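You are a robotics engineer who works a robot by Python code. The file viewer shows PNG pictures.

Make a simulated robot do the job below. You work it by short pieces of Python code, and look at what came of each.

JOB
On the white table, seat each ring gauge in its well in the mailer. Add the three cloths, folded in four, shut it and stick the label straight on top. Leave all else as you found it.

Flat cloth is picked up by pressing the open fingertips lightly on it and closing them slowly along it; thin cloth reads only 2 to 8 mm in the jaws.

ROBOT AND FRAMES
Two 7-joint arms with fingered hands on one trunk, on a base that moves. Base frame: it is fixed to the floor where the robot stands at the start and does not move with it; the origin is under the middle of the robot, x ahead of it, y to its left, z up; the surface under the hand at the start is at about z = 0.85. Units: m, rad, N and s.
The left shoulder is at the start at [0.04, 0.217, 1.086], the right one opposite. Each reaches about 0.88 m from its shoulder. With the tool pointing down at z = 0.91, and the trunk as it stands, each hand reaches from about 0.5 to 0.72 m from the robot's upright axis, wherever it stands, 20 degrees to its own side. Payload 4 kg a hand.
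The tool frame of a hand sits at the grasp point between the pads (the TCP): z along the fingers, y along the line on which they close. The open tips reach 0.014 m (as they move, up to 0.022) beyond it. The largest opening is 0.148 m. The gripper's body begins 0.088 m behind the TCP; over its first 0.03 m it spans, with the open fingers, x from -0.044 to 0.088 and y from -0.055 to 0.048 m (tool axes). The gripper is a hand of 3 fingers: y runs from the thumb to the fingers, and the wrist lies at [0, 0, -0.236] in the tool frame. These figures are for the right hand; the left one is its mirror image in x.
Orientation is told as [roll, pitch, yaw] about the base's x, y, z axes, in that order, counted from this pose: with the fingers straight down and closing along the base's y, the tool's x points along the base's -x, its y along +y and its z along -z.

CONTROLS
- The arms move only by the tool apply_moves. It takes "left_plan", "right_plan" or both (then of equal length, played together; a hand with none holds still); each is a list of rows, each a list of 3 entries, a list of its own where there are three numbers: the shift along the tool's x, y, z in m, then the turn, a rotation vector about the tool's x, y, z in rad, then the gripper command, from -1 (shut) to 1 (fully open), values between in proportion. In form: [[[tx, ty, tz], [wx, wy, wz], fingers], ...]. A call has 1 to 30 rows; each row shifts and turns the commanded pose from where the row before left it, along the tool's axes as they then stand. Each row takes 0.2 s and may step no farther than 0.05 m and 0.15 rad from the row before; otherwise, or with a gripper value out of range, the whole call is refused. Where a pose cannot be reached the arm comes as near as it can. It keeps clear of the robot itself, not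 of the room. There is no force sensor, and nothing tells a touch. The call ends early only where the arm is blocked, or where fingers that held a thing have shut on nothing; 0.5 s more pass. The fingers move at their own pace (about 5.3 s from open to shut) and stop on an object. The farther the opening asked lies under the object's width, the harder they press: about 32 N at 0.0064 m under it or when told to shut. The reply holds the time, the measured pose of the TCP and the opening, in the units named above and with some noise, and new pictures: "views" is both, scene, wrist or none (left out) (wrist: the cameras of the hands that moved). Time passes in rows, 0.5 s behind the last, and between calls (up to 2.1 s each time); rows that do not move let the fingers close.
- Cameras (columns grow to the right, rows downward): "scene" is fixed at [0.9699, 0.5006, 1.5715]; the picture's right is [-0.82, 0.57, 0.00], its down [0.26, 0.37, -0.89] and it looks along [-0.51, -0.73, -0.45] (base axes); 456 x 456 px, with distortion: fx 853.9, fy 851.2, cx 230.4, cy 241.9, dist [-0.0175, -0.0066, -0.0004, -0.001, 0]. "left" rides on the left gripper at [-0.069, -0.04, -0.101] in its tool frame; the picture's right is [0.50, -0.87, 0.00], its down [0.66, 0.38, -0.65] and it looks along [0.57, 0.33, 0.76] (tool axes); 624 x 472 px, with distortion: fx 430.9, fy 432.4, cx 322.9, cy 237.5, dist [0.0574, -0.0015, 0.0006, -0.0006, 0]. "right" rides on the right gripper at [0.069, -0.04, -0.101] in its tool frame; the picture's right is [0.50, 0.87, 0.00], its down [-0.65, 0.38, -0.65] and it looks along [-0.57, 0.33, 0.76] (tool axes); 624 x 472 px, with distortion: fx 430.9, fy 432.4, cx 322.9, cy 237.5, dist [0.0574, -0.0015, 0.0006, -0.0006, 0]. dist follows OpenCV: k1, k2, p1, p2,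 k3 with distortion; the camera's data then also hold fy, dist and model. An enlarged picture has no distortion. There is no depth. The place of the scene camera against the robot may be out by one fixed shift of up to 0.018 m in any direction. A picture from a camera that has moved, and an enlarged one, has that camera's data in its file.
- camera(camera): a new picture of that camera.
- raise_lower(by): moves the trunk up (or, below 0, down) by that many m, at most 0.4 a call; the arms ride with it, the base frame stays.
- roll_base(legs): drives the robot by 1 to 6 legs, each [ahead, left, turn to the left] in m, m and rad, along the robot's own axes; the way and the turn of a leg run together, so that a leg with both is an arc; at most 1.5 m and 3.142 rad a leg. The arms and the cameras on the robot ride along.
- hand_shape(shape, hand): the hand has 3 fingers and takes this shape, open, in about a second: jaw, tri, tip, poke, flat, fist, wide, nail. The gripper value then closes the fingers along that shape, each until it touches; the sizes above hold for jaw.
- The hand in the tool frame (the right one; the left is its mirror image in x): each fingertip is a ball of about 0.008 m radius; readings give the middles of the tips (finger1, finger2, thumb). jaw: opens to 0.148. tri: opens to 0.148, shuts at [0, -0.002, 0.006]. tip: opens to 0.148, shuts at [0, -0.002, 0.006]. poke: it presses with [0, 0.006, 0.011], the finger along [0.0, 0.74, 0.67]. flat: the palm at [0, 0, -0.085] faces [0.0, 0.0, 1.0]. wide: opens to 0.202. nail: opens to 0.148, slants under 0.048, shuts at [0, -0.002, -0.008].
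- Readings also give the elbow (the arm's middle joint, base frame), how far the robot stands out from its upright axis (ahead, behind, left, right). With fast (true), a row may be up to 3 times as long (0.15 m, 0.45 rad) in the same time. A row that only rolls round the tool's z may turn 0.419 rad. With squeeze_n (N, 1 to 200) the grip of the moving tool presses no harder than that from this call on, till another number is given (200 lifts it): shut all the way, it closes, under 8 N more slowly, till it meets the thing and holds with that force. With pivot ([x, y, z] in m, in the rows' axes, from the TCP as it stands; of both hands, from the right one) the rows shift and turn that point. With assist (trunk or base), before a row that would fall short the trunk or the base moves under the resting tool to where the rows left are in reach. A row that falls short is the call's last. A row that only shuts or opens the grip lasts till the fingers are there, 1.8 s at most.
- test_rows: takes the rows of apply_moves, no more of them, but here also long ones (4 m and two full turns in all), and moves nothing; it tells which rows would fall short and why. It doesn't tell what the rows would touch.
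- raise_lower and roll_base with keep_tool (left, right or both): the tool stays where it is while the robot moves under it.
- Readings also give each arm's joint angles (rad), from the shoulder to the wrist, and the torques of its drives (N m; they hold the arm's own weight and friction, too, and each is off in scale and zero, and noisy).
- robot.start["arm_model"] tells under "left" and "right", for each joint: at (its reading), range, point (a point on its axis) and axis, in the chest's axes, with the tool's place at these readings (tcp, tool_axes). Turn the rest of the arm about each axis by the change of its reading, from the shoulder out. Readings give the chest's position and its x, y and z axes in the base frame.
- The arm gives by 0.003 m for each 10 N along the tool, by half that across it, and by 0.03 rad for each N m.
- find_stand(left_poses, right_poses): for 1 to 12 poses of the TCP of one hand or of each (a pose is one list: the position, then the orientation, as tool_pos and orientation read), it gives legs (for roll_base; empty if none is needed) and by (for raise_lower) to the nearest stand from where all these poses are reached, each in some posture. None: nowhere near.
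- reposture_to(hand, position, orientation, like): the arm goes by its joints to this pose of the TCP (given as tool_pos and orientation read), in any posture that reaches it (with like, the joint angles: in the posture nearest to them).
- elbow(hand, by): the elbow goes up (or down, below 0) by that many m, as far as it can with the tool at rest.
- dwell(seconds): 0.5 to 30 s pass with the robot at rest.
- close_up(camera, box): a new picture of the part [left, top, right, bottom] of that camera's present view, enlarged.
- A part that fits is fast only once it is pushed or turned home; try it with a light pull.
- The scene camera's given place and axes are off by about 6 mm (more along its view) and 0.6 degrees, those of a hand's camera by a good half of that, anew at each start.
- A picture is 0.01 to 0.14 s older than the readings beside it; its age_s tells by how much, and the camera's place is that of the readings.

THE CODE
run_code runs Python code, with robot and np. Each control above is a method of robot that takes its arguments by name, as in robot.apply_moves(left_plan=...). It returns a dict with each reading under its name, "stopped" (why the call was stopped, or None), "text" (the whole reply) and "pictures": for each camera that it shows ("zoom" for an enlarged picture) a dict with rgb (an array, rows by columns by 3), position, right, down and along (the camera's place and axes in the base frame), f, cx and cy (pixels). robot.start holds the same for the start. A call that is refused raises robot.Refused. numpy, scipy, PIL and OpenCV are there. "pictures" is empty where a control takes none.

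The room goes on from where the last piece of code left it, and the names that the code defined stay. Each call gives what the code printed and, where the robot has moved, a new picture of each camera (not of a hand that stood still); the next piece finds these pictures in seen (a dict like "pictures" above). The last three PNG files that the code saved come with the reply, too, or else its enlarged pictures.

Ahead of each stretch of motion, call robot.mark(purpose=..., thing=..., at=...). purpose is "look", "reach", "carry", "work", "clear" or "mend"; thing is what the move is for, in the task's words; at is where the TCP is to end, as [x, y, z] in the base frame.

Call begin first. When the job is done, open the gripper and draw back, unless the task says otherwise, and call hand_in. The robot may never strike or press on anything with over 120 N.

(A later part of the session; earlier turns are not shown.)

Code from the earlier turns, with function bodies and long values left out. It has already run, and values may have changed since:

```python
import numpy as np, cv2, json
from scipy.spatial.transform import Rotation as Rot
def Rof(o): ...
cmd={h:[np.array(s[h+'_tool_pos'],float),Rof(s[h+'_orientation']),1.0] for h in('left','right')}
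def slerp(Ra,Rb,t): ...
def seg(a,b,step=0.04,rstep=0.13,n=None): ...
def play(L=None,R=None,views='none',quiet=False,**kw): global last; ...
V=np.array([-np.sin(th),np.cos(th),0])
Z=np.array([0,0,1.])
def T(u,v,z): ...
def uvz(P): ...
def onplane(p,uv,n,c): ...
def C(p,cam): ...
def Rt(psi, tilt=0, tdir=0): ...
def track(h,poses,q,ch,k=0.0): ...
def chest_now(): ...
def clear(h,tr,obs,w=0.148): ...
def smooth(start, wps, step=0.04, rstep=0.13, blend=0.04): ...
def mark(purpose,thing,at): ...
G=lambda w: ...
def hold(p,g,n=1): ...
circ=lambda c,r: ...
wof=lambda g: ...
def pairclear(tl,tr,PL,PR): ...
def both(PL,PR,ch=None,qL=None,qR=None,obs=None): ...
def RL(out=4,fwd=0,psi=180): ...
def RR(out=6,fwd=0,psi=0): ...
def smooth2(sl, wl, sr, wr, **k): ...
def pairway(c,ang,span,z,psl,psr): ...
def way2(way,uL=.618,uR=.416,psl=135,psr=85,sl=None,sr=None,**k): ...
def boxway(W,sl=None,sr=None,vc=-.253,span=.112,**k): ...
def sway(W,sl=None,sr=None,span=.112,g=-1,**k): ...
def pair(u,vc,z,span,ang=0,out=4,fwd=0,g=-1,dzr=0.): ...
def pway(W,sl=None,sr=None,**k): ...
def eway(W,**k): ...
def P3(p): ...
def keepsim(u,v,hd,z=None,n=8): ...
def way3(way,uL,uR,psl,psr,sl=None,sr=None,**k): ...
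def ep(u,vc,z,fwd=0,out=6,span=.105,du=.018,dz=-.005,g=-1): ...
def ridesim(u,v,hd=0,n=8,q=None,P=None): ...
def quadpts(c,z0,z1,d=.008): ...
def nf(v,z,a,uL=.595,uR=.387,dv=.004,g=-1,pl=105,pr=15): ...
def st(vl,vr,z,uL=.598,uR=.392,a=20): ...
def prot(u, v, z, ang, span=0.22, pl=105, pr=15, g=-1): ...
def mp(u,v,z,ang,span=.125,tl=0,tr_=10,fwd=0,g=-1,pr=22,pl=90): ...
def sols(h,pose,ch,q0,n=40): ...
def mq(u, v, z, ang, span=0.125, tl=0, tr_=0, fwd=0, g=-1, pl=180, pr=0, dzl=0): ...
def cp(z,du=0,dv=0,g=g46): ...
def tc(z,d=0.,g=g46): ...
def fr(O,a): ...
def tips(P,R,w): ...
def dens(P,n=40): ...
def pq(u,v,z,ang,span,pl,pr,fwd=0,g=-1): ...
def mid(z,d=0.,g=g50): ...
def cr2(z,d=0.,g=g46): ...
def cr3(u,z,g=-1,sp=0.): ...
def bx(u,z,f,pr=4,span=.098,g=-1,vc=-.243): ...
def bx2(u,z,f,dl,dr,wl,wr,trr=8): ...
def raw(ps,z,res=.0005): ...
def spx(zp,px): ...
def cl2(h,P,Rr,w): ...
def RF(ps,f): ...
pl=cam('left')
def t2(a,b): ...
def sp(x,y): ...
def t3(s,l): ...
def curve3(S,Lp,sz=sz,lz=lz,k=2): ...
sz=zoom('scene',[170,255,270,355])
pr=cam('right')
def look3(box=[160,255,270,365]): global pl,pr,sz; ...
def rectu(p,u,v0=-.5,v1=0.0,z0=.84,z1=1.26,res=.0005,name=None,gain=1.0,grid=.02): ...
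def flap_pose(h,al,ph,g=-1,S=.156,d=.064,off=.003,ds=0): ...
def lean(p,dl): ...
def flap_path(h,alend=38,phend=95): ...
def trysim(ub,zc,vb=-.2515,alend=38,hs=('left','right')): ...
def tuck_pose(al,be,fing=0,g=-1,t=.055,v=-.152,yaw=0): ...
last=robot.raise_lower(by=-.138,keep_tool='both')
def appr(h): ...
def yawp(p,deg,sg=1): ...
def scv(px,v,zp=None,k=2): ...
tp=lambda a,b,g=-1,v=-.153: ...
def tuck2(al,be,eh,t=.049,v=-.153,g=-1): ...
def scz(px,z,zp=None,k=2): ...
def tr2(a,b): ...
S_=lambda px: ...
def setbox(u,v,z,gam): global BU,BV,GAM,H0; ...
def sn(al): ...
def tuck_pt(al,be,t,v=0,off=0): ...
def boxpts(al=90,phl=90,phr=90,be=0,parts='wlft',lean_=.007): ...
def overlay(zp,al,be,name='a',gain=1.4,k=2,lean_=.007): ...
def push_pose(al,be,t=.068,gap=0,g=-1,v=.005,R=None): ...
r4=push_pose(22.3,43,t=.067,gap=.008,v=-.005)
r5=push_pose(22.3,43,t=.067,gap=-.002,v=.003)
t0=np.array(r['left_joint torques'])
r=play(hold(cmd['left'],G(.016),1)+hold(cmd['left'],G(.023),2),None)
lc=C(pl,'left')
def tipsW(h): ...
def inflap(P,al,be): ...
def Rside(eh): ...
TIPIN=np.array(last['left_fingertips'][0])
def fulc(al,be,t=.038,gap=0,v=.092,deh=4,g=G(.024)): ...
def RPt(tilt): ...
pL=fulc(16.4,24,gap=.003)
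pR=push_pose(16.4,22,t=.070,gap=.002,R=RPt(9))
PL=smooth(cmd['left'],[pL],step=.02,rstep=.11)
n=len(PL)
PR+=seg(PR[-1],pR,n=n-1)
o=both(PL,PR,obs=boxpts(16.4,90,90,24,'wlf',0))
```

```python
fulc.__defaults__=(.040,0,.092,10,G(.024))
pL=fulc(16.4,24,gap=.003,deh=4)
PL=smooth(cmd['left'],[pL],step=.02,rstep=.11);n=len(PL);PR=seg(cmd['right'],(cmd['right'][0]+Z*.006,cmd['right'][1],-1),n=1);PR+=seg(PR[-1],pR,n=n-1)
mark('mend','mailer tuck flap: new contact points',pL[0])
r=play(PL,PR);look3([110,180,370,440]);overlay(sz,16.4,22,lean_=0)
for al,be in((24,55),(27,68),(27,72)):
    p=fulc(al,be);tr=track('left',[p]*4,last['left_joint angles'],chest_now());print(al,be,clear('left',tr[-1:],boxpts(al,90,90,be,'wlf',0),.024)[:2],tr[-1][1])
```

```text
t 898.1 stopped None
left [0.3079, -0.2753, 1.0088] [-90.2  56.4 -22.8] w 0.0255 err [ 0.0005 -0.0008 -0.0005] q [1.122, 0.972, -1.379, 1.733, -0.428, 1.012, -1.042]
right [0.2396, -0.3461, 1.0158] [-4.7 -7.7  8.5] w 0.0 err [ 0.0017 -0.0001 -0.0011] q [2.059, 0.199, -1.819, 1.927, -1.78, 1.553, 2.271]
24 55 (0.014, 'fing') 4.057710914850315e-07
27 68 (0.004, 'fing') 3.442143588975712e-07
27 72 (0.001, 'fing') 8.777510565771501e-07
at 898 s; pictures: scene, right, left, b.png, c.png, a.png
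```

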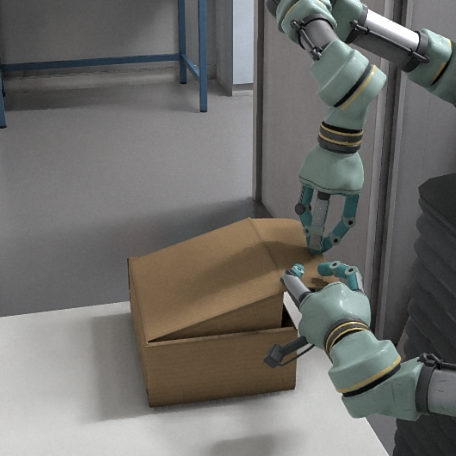

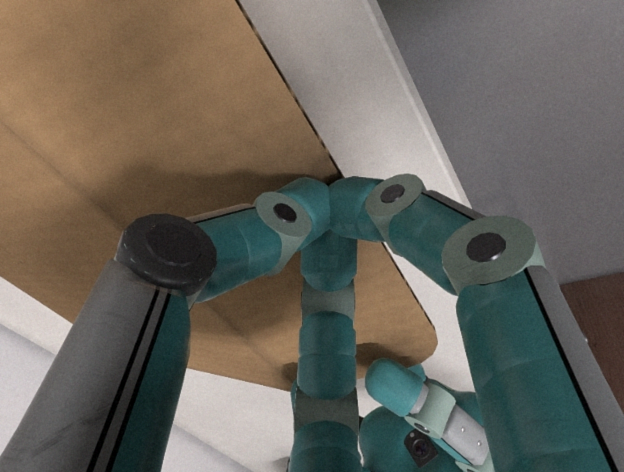

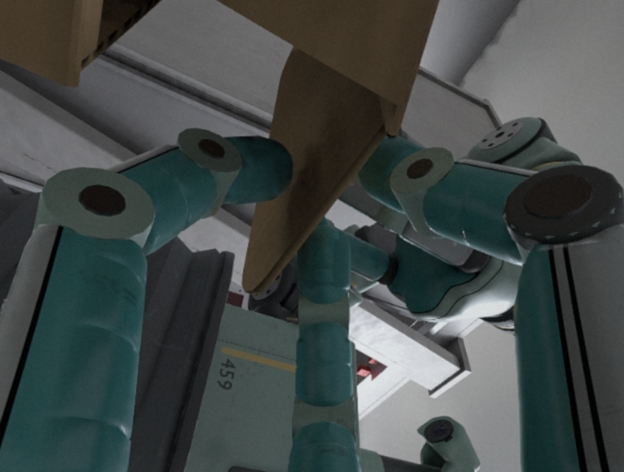

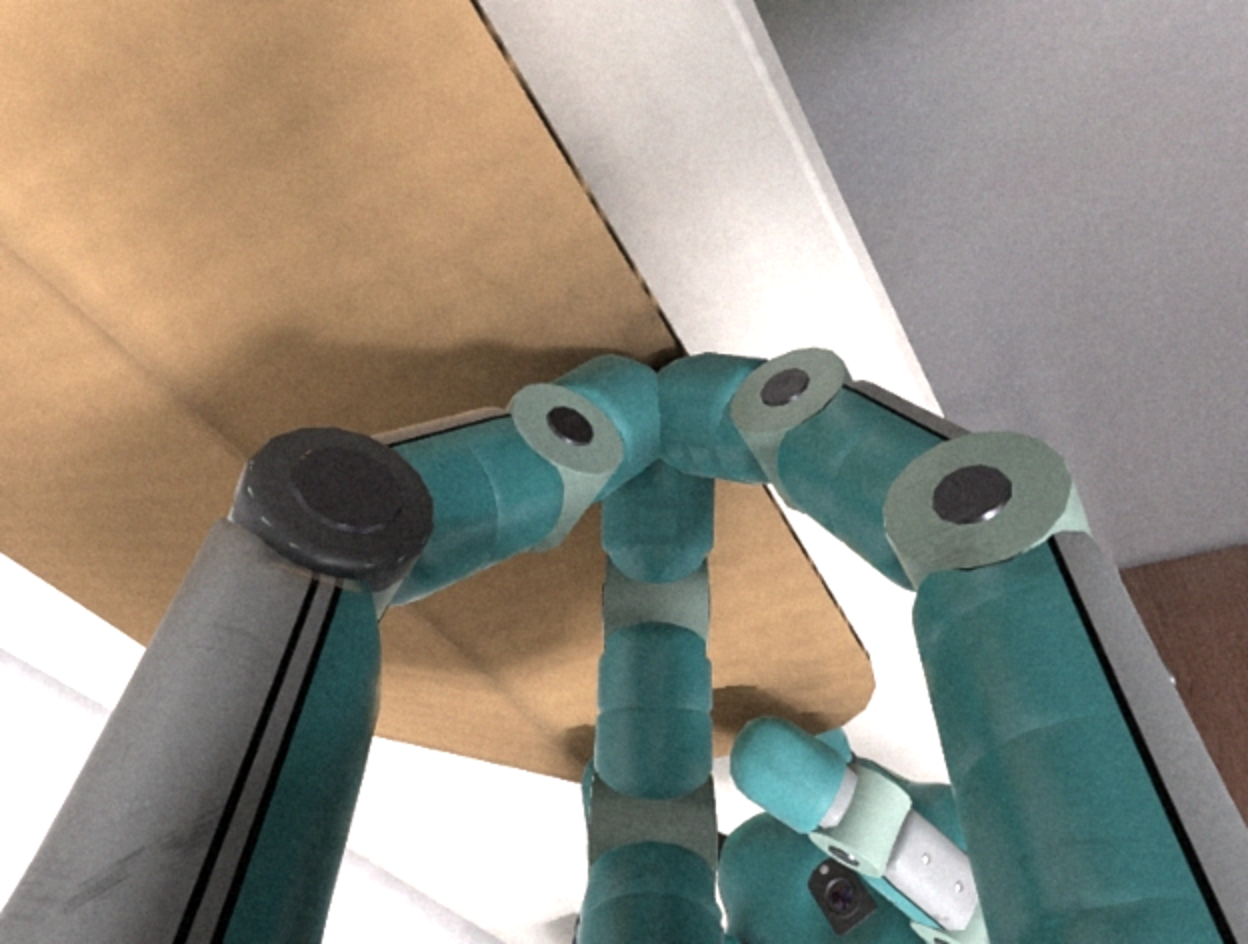

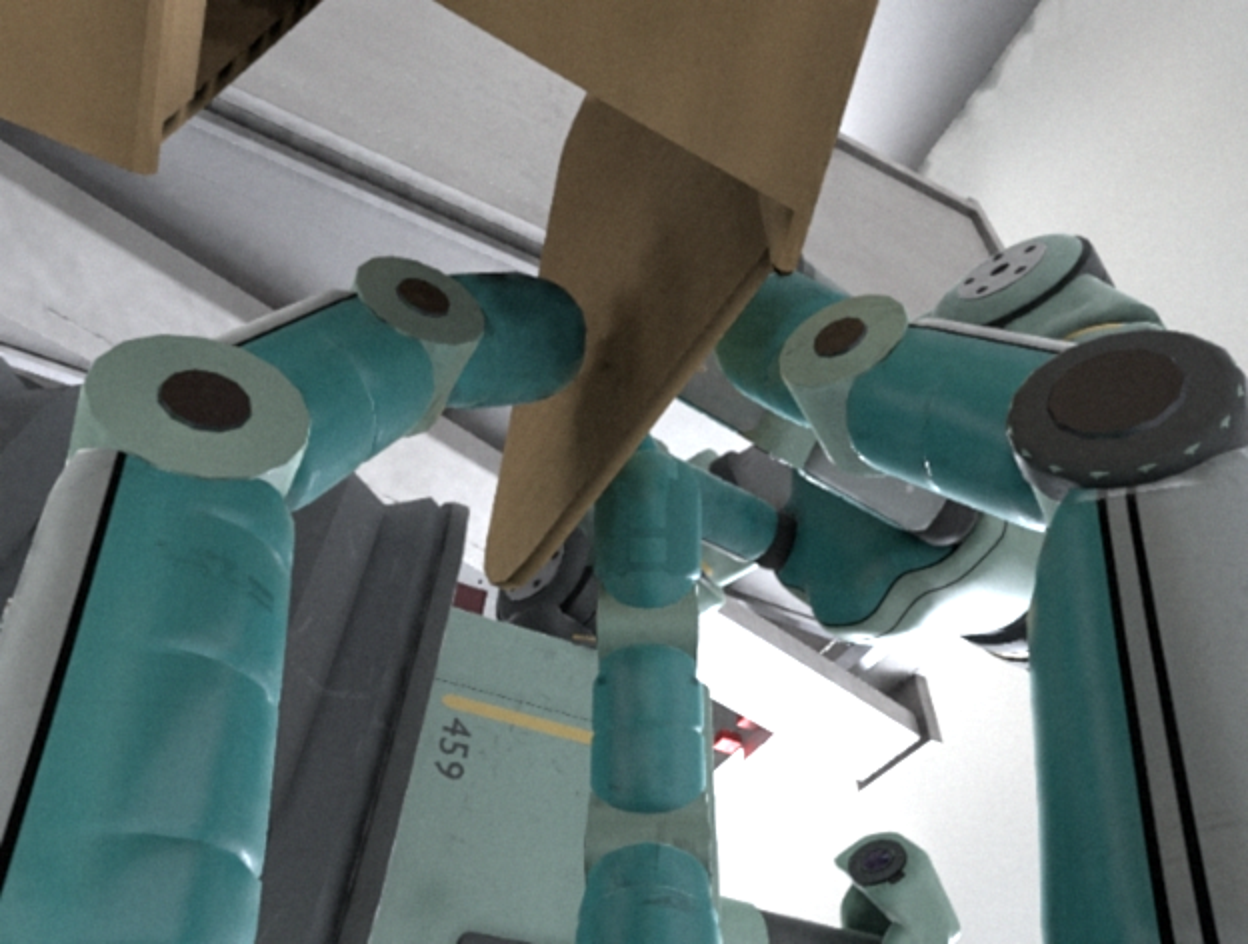

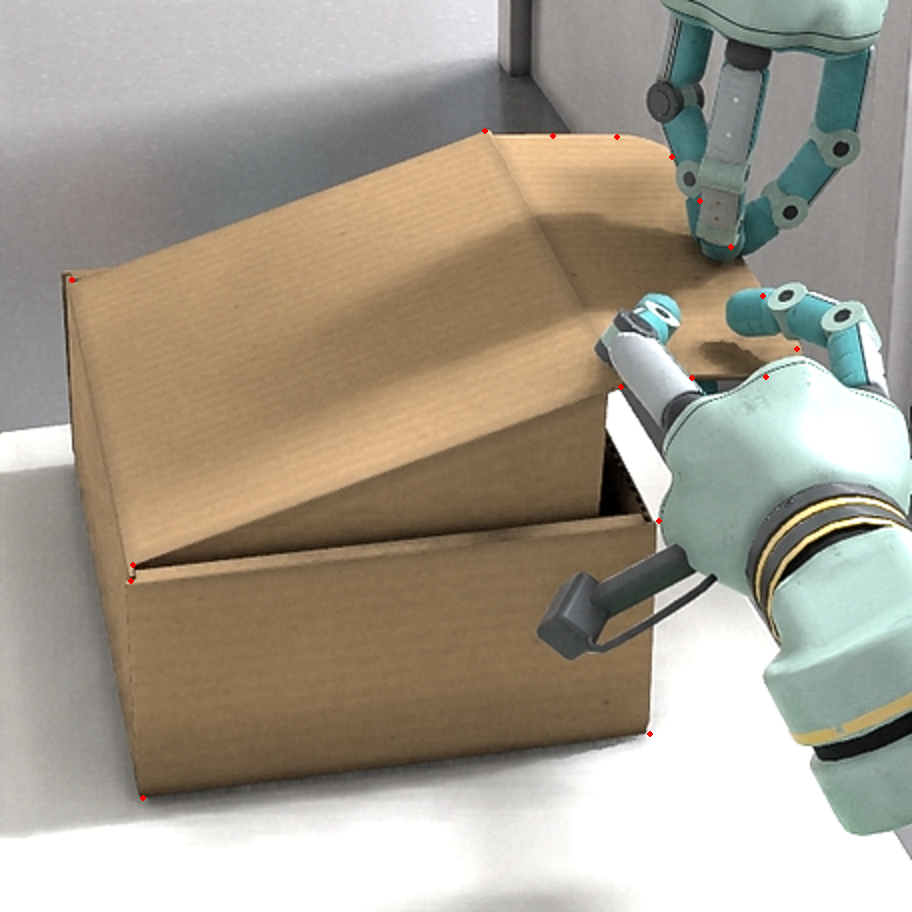

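```python
ts=np.linspace(0,1,14)[1:];ts=ts-.25*np.sin(2*np.pi*ts)/(2*np.pi)
AB=[(16.4+11.6*t,22+45*t) for t in ts]
PL=[fulc(a,b,gap=.002*max(0,1-i/2)-.001,deh=4+6*t) for i,((a,b),t) in enumerate(zip(AB,ts))]
PR=[push_pose(a,b,t=.070,gap=-.0005,R=RPt(min(31,max(9,b-a-1)))) for a,b in AB]
o=both(PL,PR,obs=boxpts(parts='w',lean_=0))
mark('work','mailer tuck flap: fold down',PR[-1][0])
r=play(PL,PR);look3([110,180,370,440]);overlay(sz,28,67,lean_=0);print(r['left_joint torques'],r['right_joint torques'])
```

```text
left rows 13 err 0.0 box (0.016, 'prox', 4) wall (0.402, 'cam', 12) q [ 1.11  0.93 -1.27  1.67 -0.53  1.06 -1.37] elb [0.18 0.24 1.05]
right rows 13 err 0.0001 box (0.055, 'fing', 12) wall (0.509, 'fing', 12) q [ 2.12  0.13 -1.94  2.14 -2.2   1.52  2.66] elb [ 0.28 -0.49  1.34]
pair (0.039, 'fing', 'prox', 12)
t 901.4 stopped None
left [0.325, -0.2822, 1.0278] [-90.   31.1 -22.8] w 0.0252 err [ 0.0007 -0.0006 -0.0018] q [1.094, 0.93, -1.253, 1.676, -0.539, 1.061, -1.37]
right [0.2605, -0.3545, 1.0105] [-17.3 -26.2  12.5] w 0.0 err [0.0005 0.0008 0.0014] q [2.138, 0.122, -1.934, 2.145, -2.185, 1.517, 2.665]
[11.03, 7.18, 9.84, 2.52, 1.64, 0.7, -0.1] [15.1, 3.26, 3.22, -1.07, -0.46, -0.09, -0.47]
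at 901 s; pictures: scene, right, left, b.png, c.png, a.png
```

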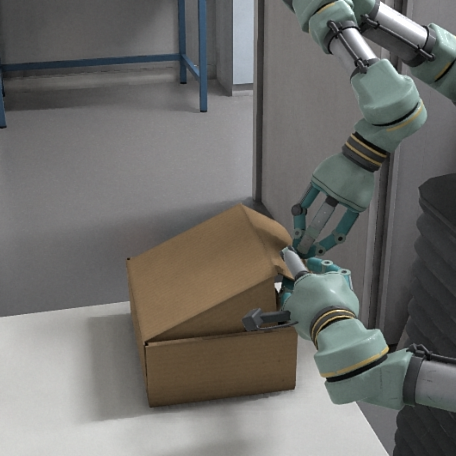

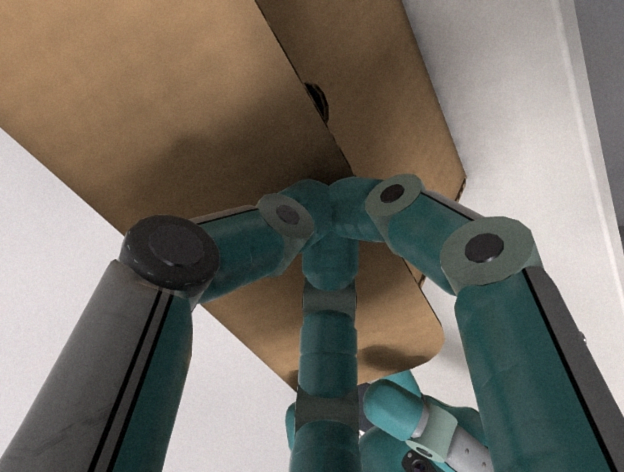

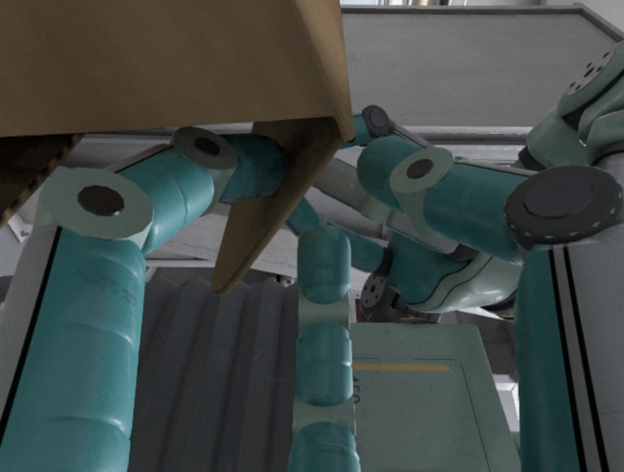

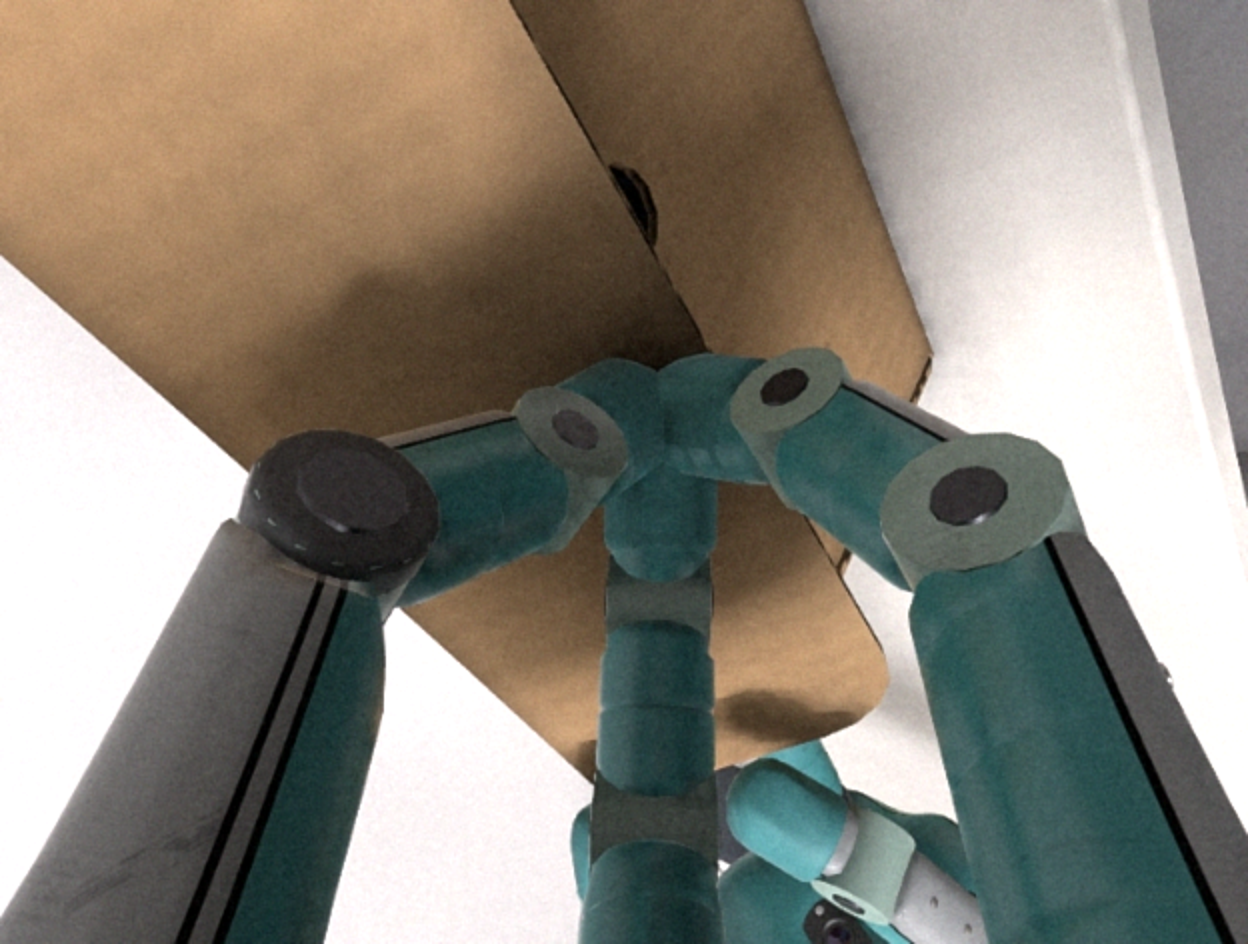

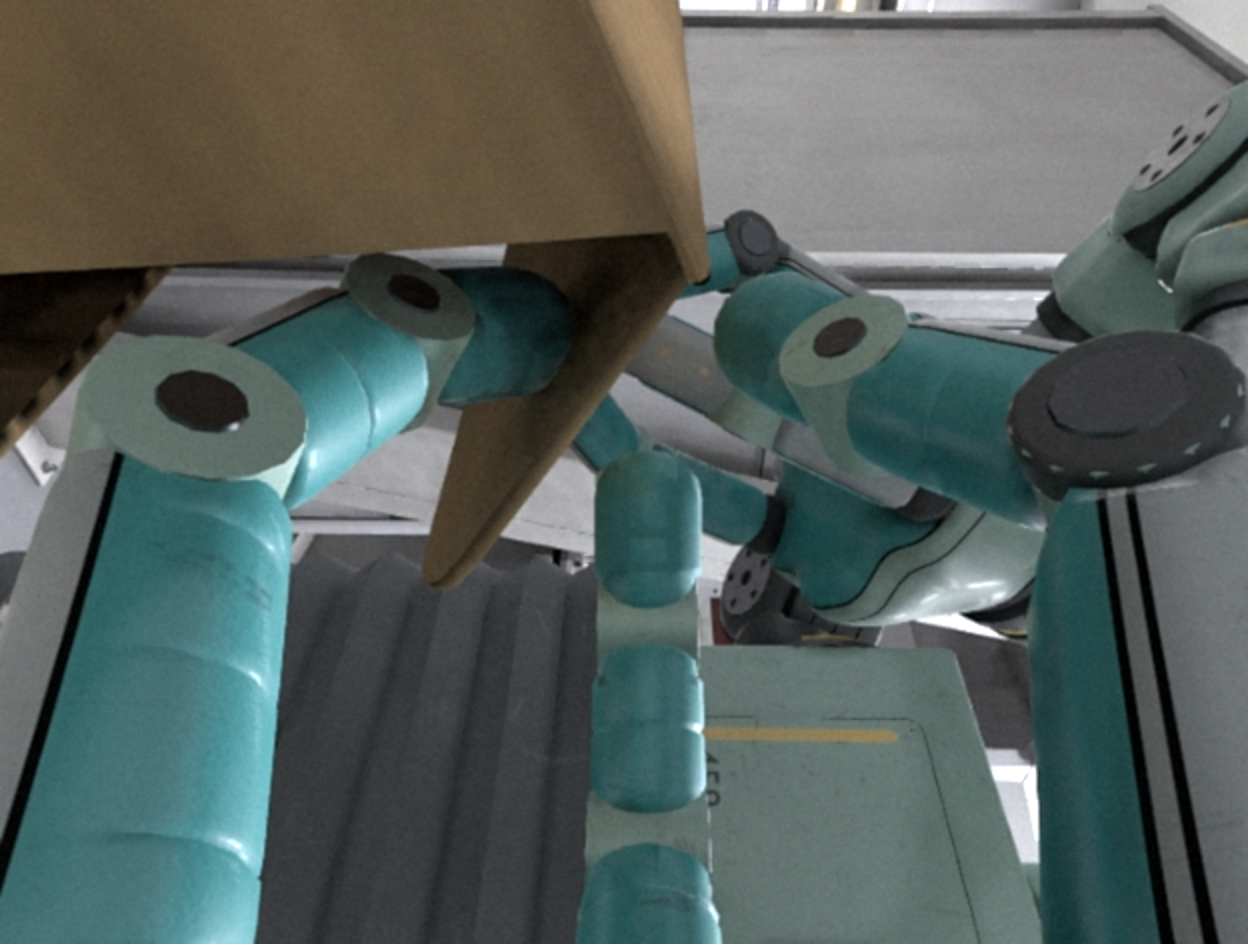

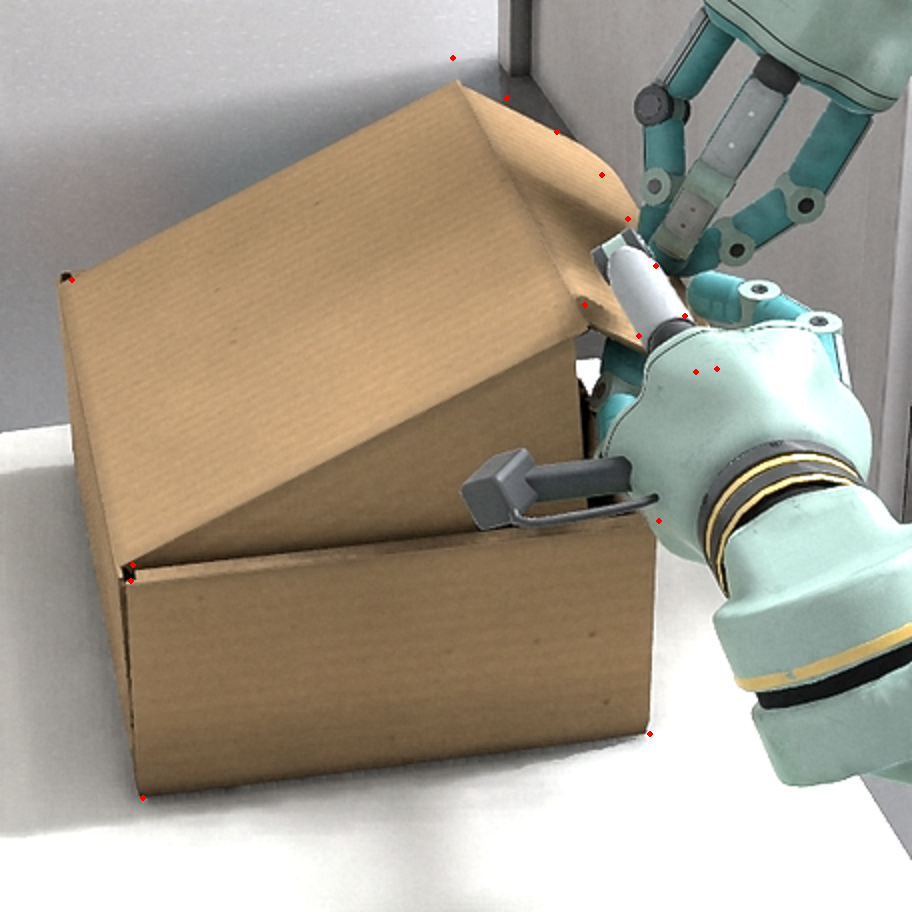

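```python
pc=C(pr,'right');lc=C(pl,'left')
cL=tr2(S_((588,330)),(lc,np.array((700,281))/2));print('creaseL',cL,'creaseR',scv((459,81),-.369),'hinge',scz((124,568),.951))
for px in((460,580),(560,440),(660,315)): print(uvz(onplane(lc,np.array(px)/2,BV,H0@BV+.112)))
setbox(.612,-.258,.950,-2.4)
al,be=24.3,58
for h in('left','right'): print(h,[inflap(p,al,be).tolist() for p in tipsW(h)])
overlay(sz,al,be,lean_=.004)
```

```text
creaseL (array([ 0.4374, -0.1333,  1.0318]), np.float64(0.0003)) creaseR [ 0.4259 -0.369   1.0312] hinge [ 0.6165 -0.1376  0.951 ]
[ 0.3849 -0.1366  0.9997]
[ 0.4117 -0.1377  1.0157]
[ 0.4302 -0.1384  1.028 ]
left [[0.0326, 0.0046, 0.0914], [0.0464, -0.026, 0.0919], [0.012, -0.0246, 0.0913]]
right [[0.0733, -0.0138, 0.0068], [0.064, -0.0141, 0.0122], [0.0637, -0.0136, 0.0025]]
at 901 s; pictures: a.png
```

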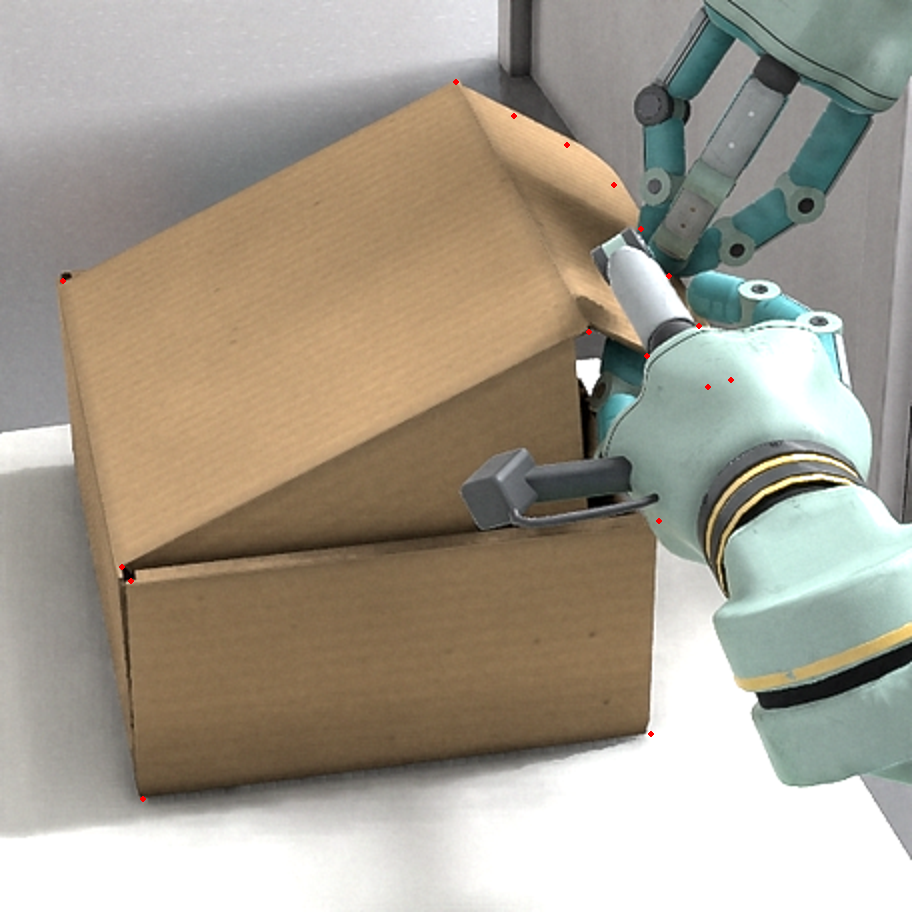

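```python
O,e,ni=tuck_pt(24.3,55.5,0)
pR0=tuple(cmd['right']);pR1=(pR0[0]-ni*.005,pR0[1],-1);pR2=(pR0[0]-ni*.011-e*.001,pR0[1],-1)
pL0=tuple(cmd['left']);g=G(.024)
l1=(pL0[0]+ni*.002+e*.003+BV*.006,pL0[1],g);l2=(pL0[0]+ni*.002+e*.004+BV*.05,pL0[1],g)
for ps_ in(0,30,60,90):
    RD=Rt(ps_,8,-90);l4=(T(.475,-.18,1.06),RD,g);l3=(T(.435,-.085,1.075),slerp(pL0[1],RD,.45),g)
    PL=[pL0,pL0]+smooth(pL0,[l1,l2,l3,l4],step=.022,rstep=.125,blend=.012)
    PR=[pR1]+[pR2]*(len(PL)-1)
    print(ps_,np.degrees(np.linalg.norm(Rot.from_matrix(pL0[1].T@RD).as_rotvec())))
    o=both(PL,PR,obs=boxpts(24.3,90,90,47,'wlft',.002))
    print([clear('left',[t],boxpts(24.3,90,90,47,'wlft',.002),.024)[0] for t in o[0]])
```

```text
0 86.09746871095793
left rows 19 err 0.0 box (-0.001, 'fing', 0) wall (0.345, 'cam', 18) q [ 1.97  0.34 -1.81  1.33 -1.65  1.75 -1.17] elb [0.29 0.06 1.28]
right rows 19 err 0.0001 box (-0.006, 'fing', 0) wall (0.512, 'fing', 0) q [ 2.15  0.14 -1.92  2.15 -2.17  1.52  2.66] elb [ 0.27 -0.49  1.35]
pair (0.042, 'fing', 'prox', 0)
[-0.001, -0.001, 0.001, 0.003, 0.013, 0.023, 0.027, 0.028, 0.031, 0.038, 0.046, 0.04, 0.031, 0.022, 0.018, 0.017, 0.018, 0.018, 0.019]
30 82.01298615052728
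left rows 18 err 0.0 box (-0.001, 'fing', 0) wall (0.334, 'cam', 17) q [ 2.    0.33 -1.88  1.33 -1.57  1.7  -0.64] elb [0.29 0.06 1.29]
right rows 18 err 0.0001 box (-0.006, 'fing', 0) wall (0.512, 'fing', 0) q [ 2.15  0.14 -1.92  2.15 -2.17  1.52  2.66] elb [ 0.27 -0.49  1.35]
pair (0.042, 'fing', 'prox', 0)
[-0.001, -0.001, 0.001, 0.003, 0.015, 0.024, 0.028, 0.03, 0.035, 0.044, 0.045, 0.035, 0.025, 0.021, 0.019, 0.019, 0.019, 0.02]
60 86.71736412133988
left rows 19 err 0.0001 box (-0.001, 'fing', 0) wall (0.345, 'cam', 18) q [ 2.04  0.32 -1.95  1.33 -1.49  1.64 -0.12] elb [0.28 0.06 1.3 ]
right rows 19 err 0.0001 box (-0.006, 'fing', 0) wall (0.512, 'fing', 0) q [ 2.15  0.14 -1.92  2.15 -2.17  1.52  2.66] elb [ 0.27 -0.49  1.35]
pair (0.042, 'fing', 'prox', 0)
[-0.001, -0.001, 0.001, 0.003, 0.014, 0.023, 0.027, 0.03, 0.034, 0.041, 0.048, 0.04, 0.03, 0.024, 0.02, 0.021, 0.022, 0.022, 0.022]
90 98.92341812469445
left rows 21 err 0.0001 box (-0.001, 'fing', 0) wall (0.364, 'prox', 20) q [ 2.08  0.3  -2.02  1.33 -1.41  1.59  0.4 ] elb [0.28 0.05 1.31]
right rows 21 err 0.0001 box (-0.006, 'fing', 0) wall (0.512, 'fing', 0) q [ 2.15  0.14 -1.92  2.15 -2.17  1.52  2.66] elb [ 0.27 -0.49  1.35]
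pair (0.042, 'fing', 'prox', 0)
[-0.001, -0.001, 0.001, 0.002, 0.013, 0.023, 0.026, 0.03, 0.032, 0.036, 0.043, 0.048, 0.04, 0.031, 0.023, 0.018, 0.016, 0.017, 0.019, 0.02, 0.021]
at 901 s; pictures: none, as the robot has not moved
```

```python
RD=Rt(30,8,-90);l4=(T(.475,-.18,1.06),RD,g);l3=(T(.435,-.085,1.075),slerp(pL0[1],RD,.45),g)
PL=[pL0,pL0]+smooth(pL0,[l1,l2,l3,l4],step=.022,rstep=.125,blend=.012)
PR=[pR1]+[pR2]*(len(PL)-1)
mark('reach','mailer lid',l4[0])
r=play(PL,PR);look3([110,180,370,440]);setbox(.608,-.258,.950,-2.4);overlay(sz,24.3,47,lean_=0)
```

```text
t 905.5 stopped None
left [0.3835, -0.3347, 1.0599] [-7.   4.   9.5] w 0.0252 err [ 0.0005 -0.0011 -0.0001] q [2.005, 0.347, -1.857, 1.36, -1.587, 1.703, -0.628]
right [0.2565, -0.3538, 1.0182] [-17.2 -26.   12.4] w 0.0049 err [ 0.001  -0.0004 -0.0009] q [2.155, 0.124, -1.915, 2.15, -2.162, 1.529, 2.656]
at 906 s; pictures: scene, right, left, b.png, c.png, a.png
```

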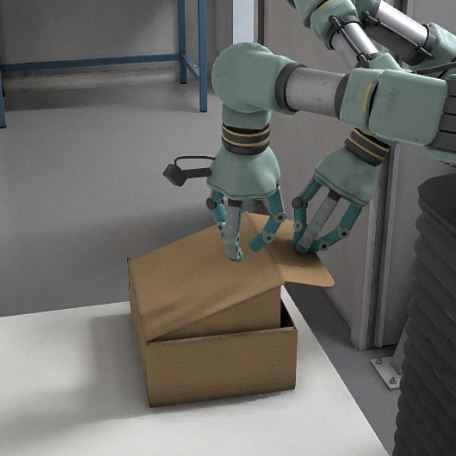

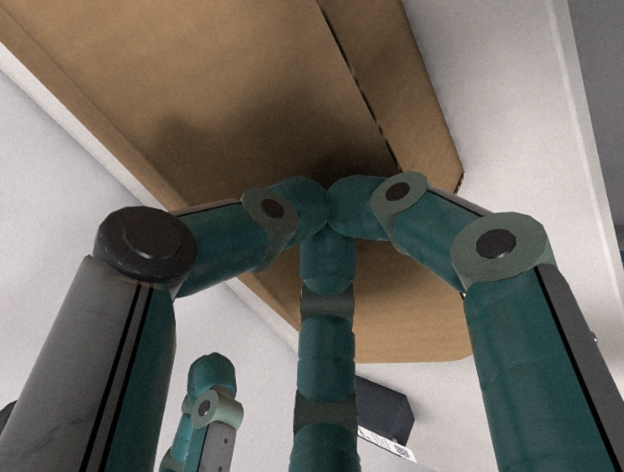

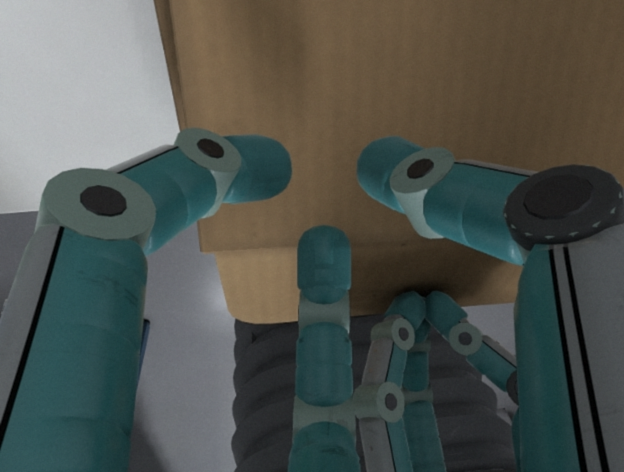

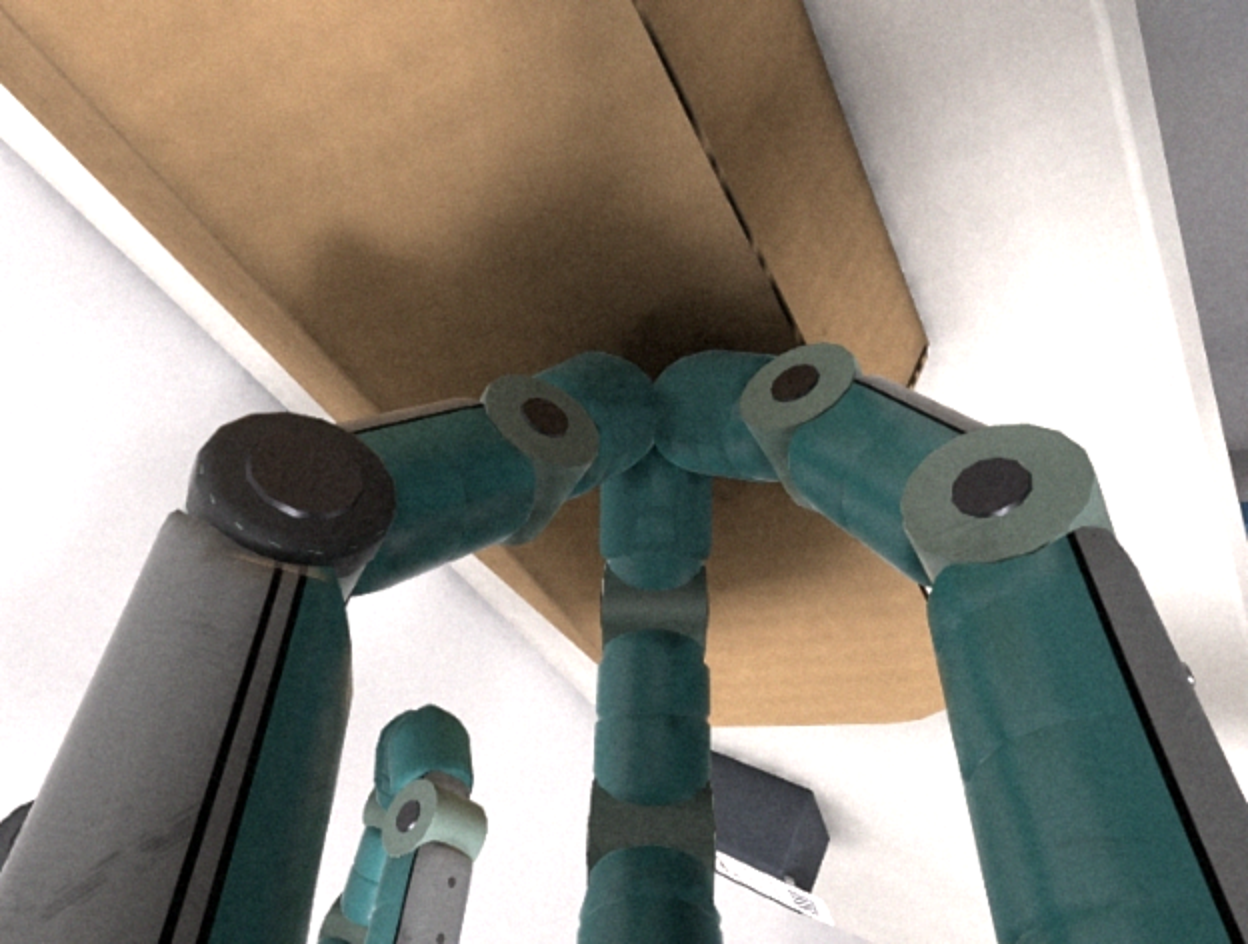

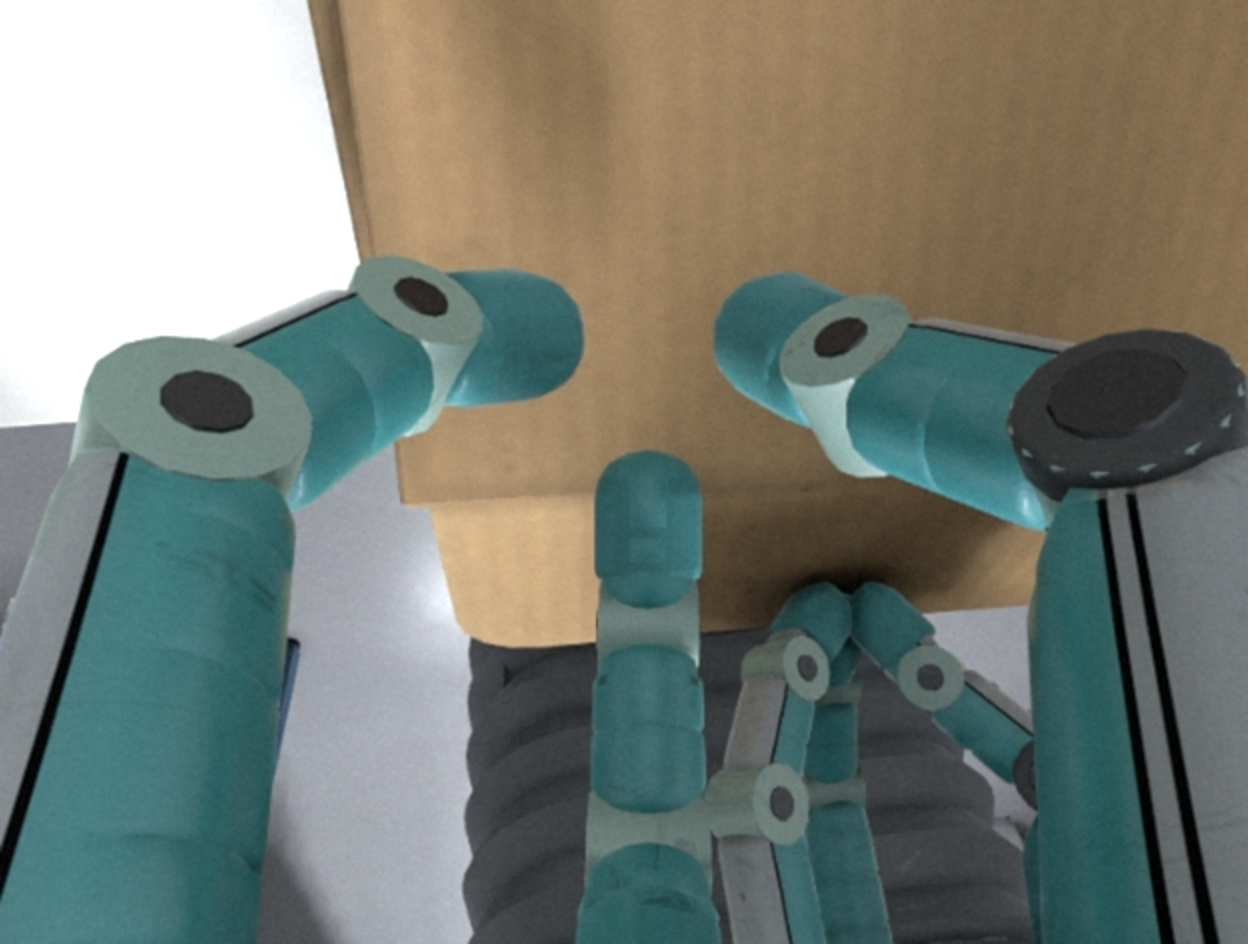

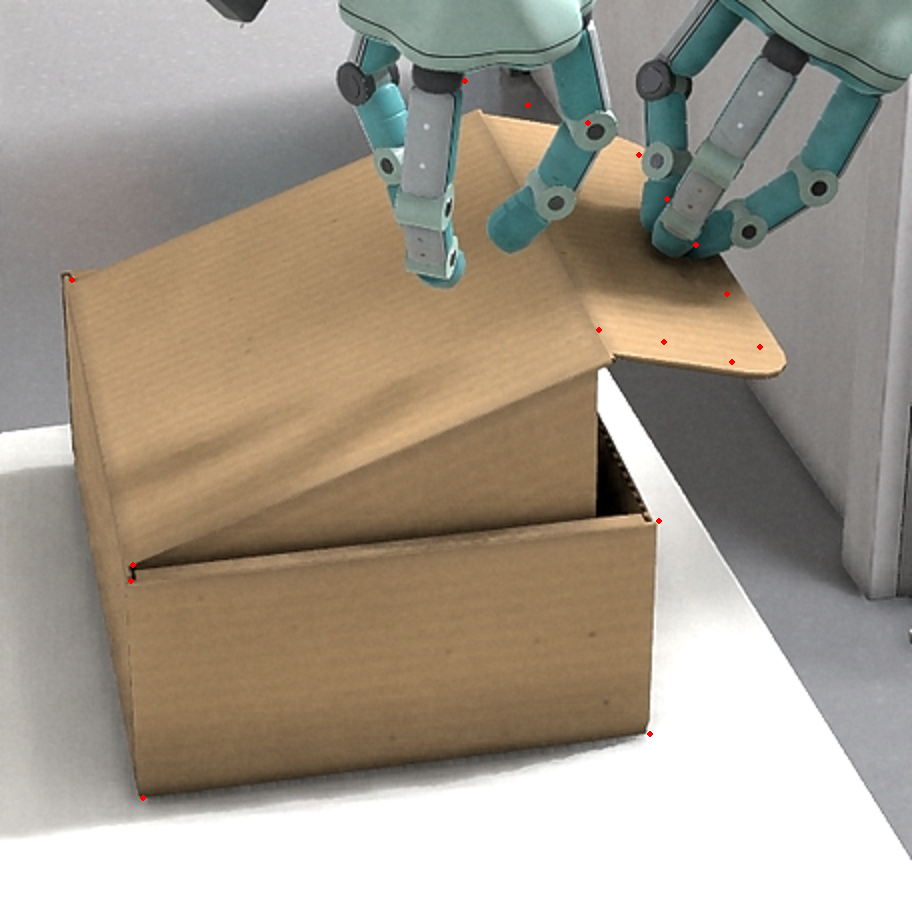

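```python
pc=C(pr,'right');lc=C(pl,'left')
cL=tr2(S_((613,358)),(lc,np.array((402,503))/2));print('creaseL',cL,'creaseR',scv((480,110),-.369))
print(scv((740,376),-.138),scv((680,368),-.138))
al,be=20,35.5
print([inflap(p,al,be).tolist() for p in tipsW('right')],last['right_fingertips'],last['right_joint torques'])
overlay(sz,al,be,lean_=0)
print(uvz(push_pose(al,be,t=.058,R=cmd['right'][1])[0]),uvz(cmd['right'][0]))
```

```text
creaseL (array([ 0.4266, -0.1338,  1.0179]), np.float64(0.0001)) creaseR [ 0.4161 -0.369   1.0158]
[ 0.3734 -0.138   1.0002] [ 0.3981 -0.138   1.0072]
[[0.064, -0.0087, 0.0053], [0.0535, -0.0126, 0.0124], [0.053, -0.0135, -0.0013]] [[0.0072, 0.0048, 0.0057], [-0.006, 0.0051, 0.0048], [0.0005, -0.007, 0.004]] [16.04, 3.46, 4.72, -0.19, -0.44, -0.27, -0.43]
[ 0.3569 -0.2426  1.0179] [ 0.3623 -0.2428  1.0191]
at 906 s; pictures: a.png
```

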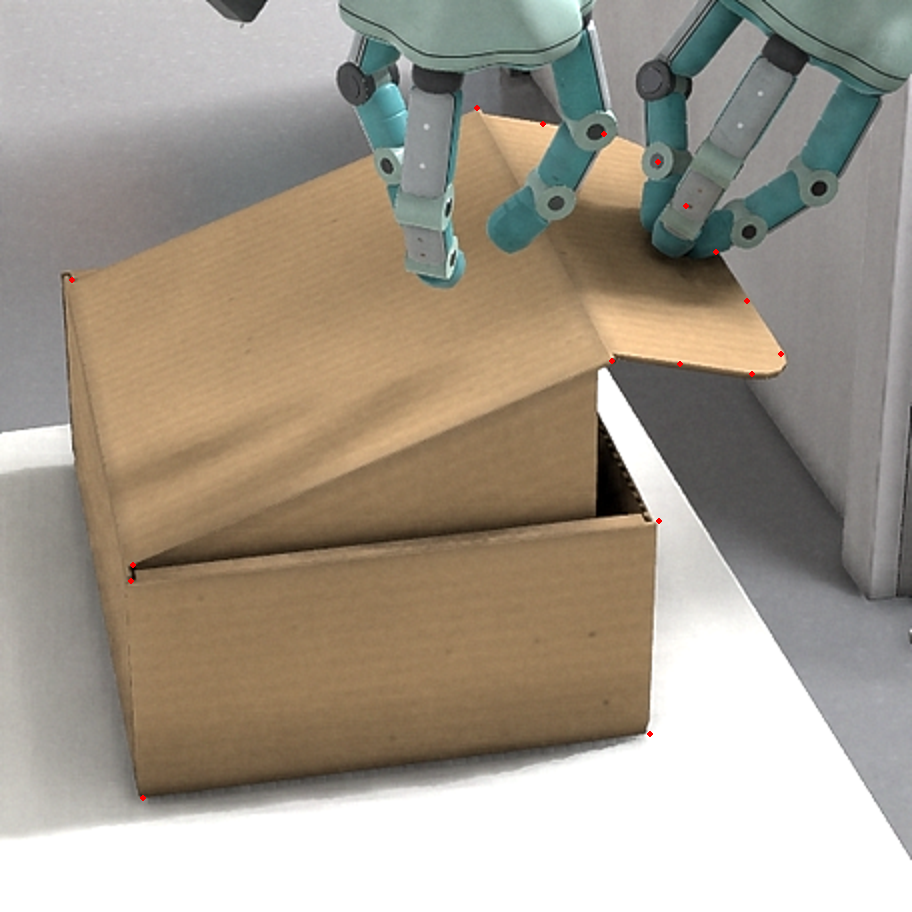

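```python
p0=tuple(cmd['right'])
PR=smooth(p0,[(T(.348,-.243,1.032),RPt(22),-1),(T(.322,-.242,1.028),RPt(7),-1)],step=.015,rstep=.1,blend=.008)
o=both([tuple(cmd['left'])]*len(PR),PR,obs=boxpts(20,90,90,30,'wl',0))
mark('reach','mailer tuck flap: free edge',PR[-1][0])
r=play(None,PR);look3([110,160,390,440]);overlay(sz,22,28,lean_=0)
```

```text
left rows 5 err 0.0001 box (0.035, 'fing', 0) wall (0.334, 'cam', 4) q [ 2.    0.34 -1.86  1.34 -1.59  1.71 -0.64] elb [0.29 0.06 1.29]
right rows 5 err 0.0 box (0.051, 'fing', 0) wall (0.519, 'fing', 0) q [ 2.09  0.21 -1.8   1.96 -1.72  1.56  2.28] elb [ 0.28 -0.51  1.33]
pair (0.059, 'prox', 'prox', 0)
t 907.1 stopped None
right [0.2192, -0.3393, 1.0272] [-3.6 -5.9  8.5] w 0.0003 err [ 0.0012 -0.0006 -0.0008] q [2.082, 0.202, -1.787, 1.96, -1.726, 1.573, 2.281]
at 907 s; pictures: scene, right, b.png, c.png, a.png
```

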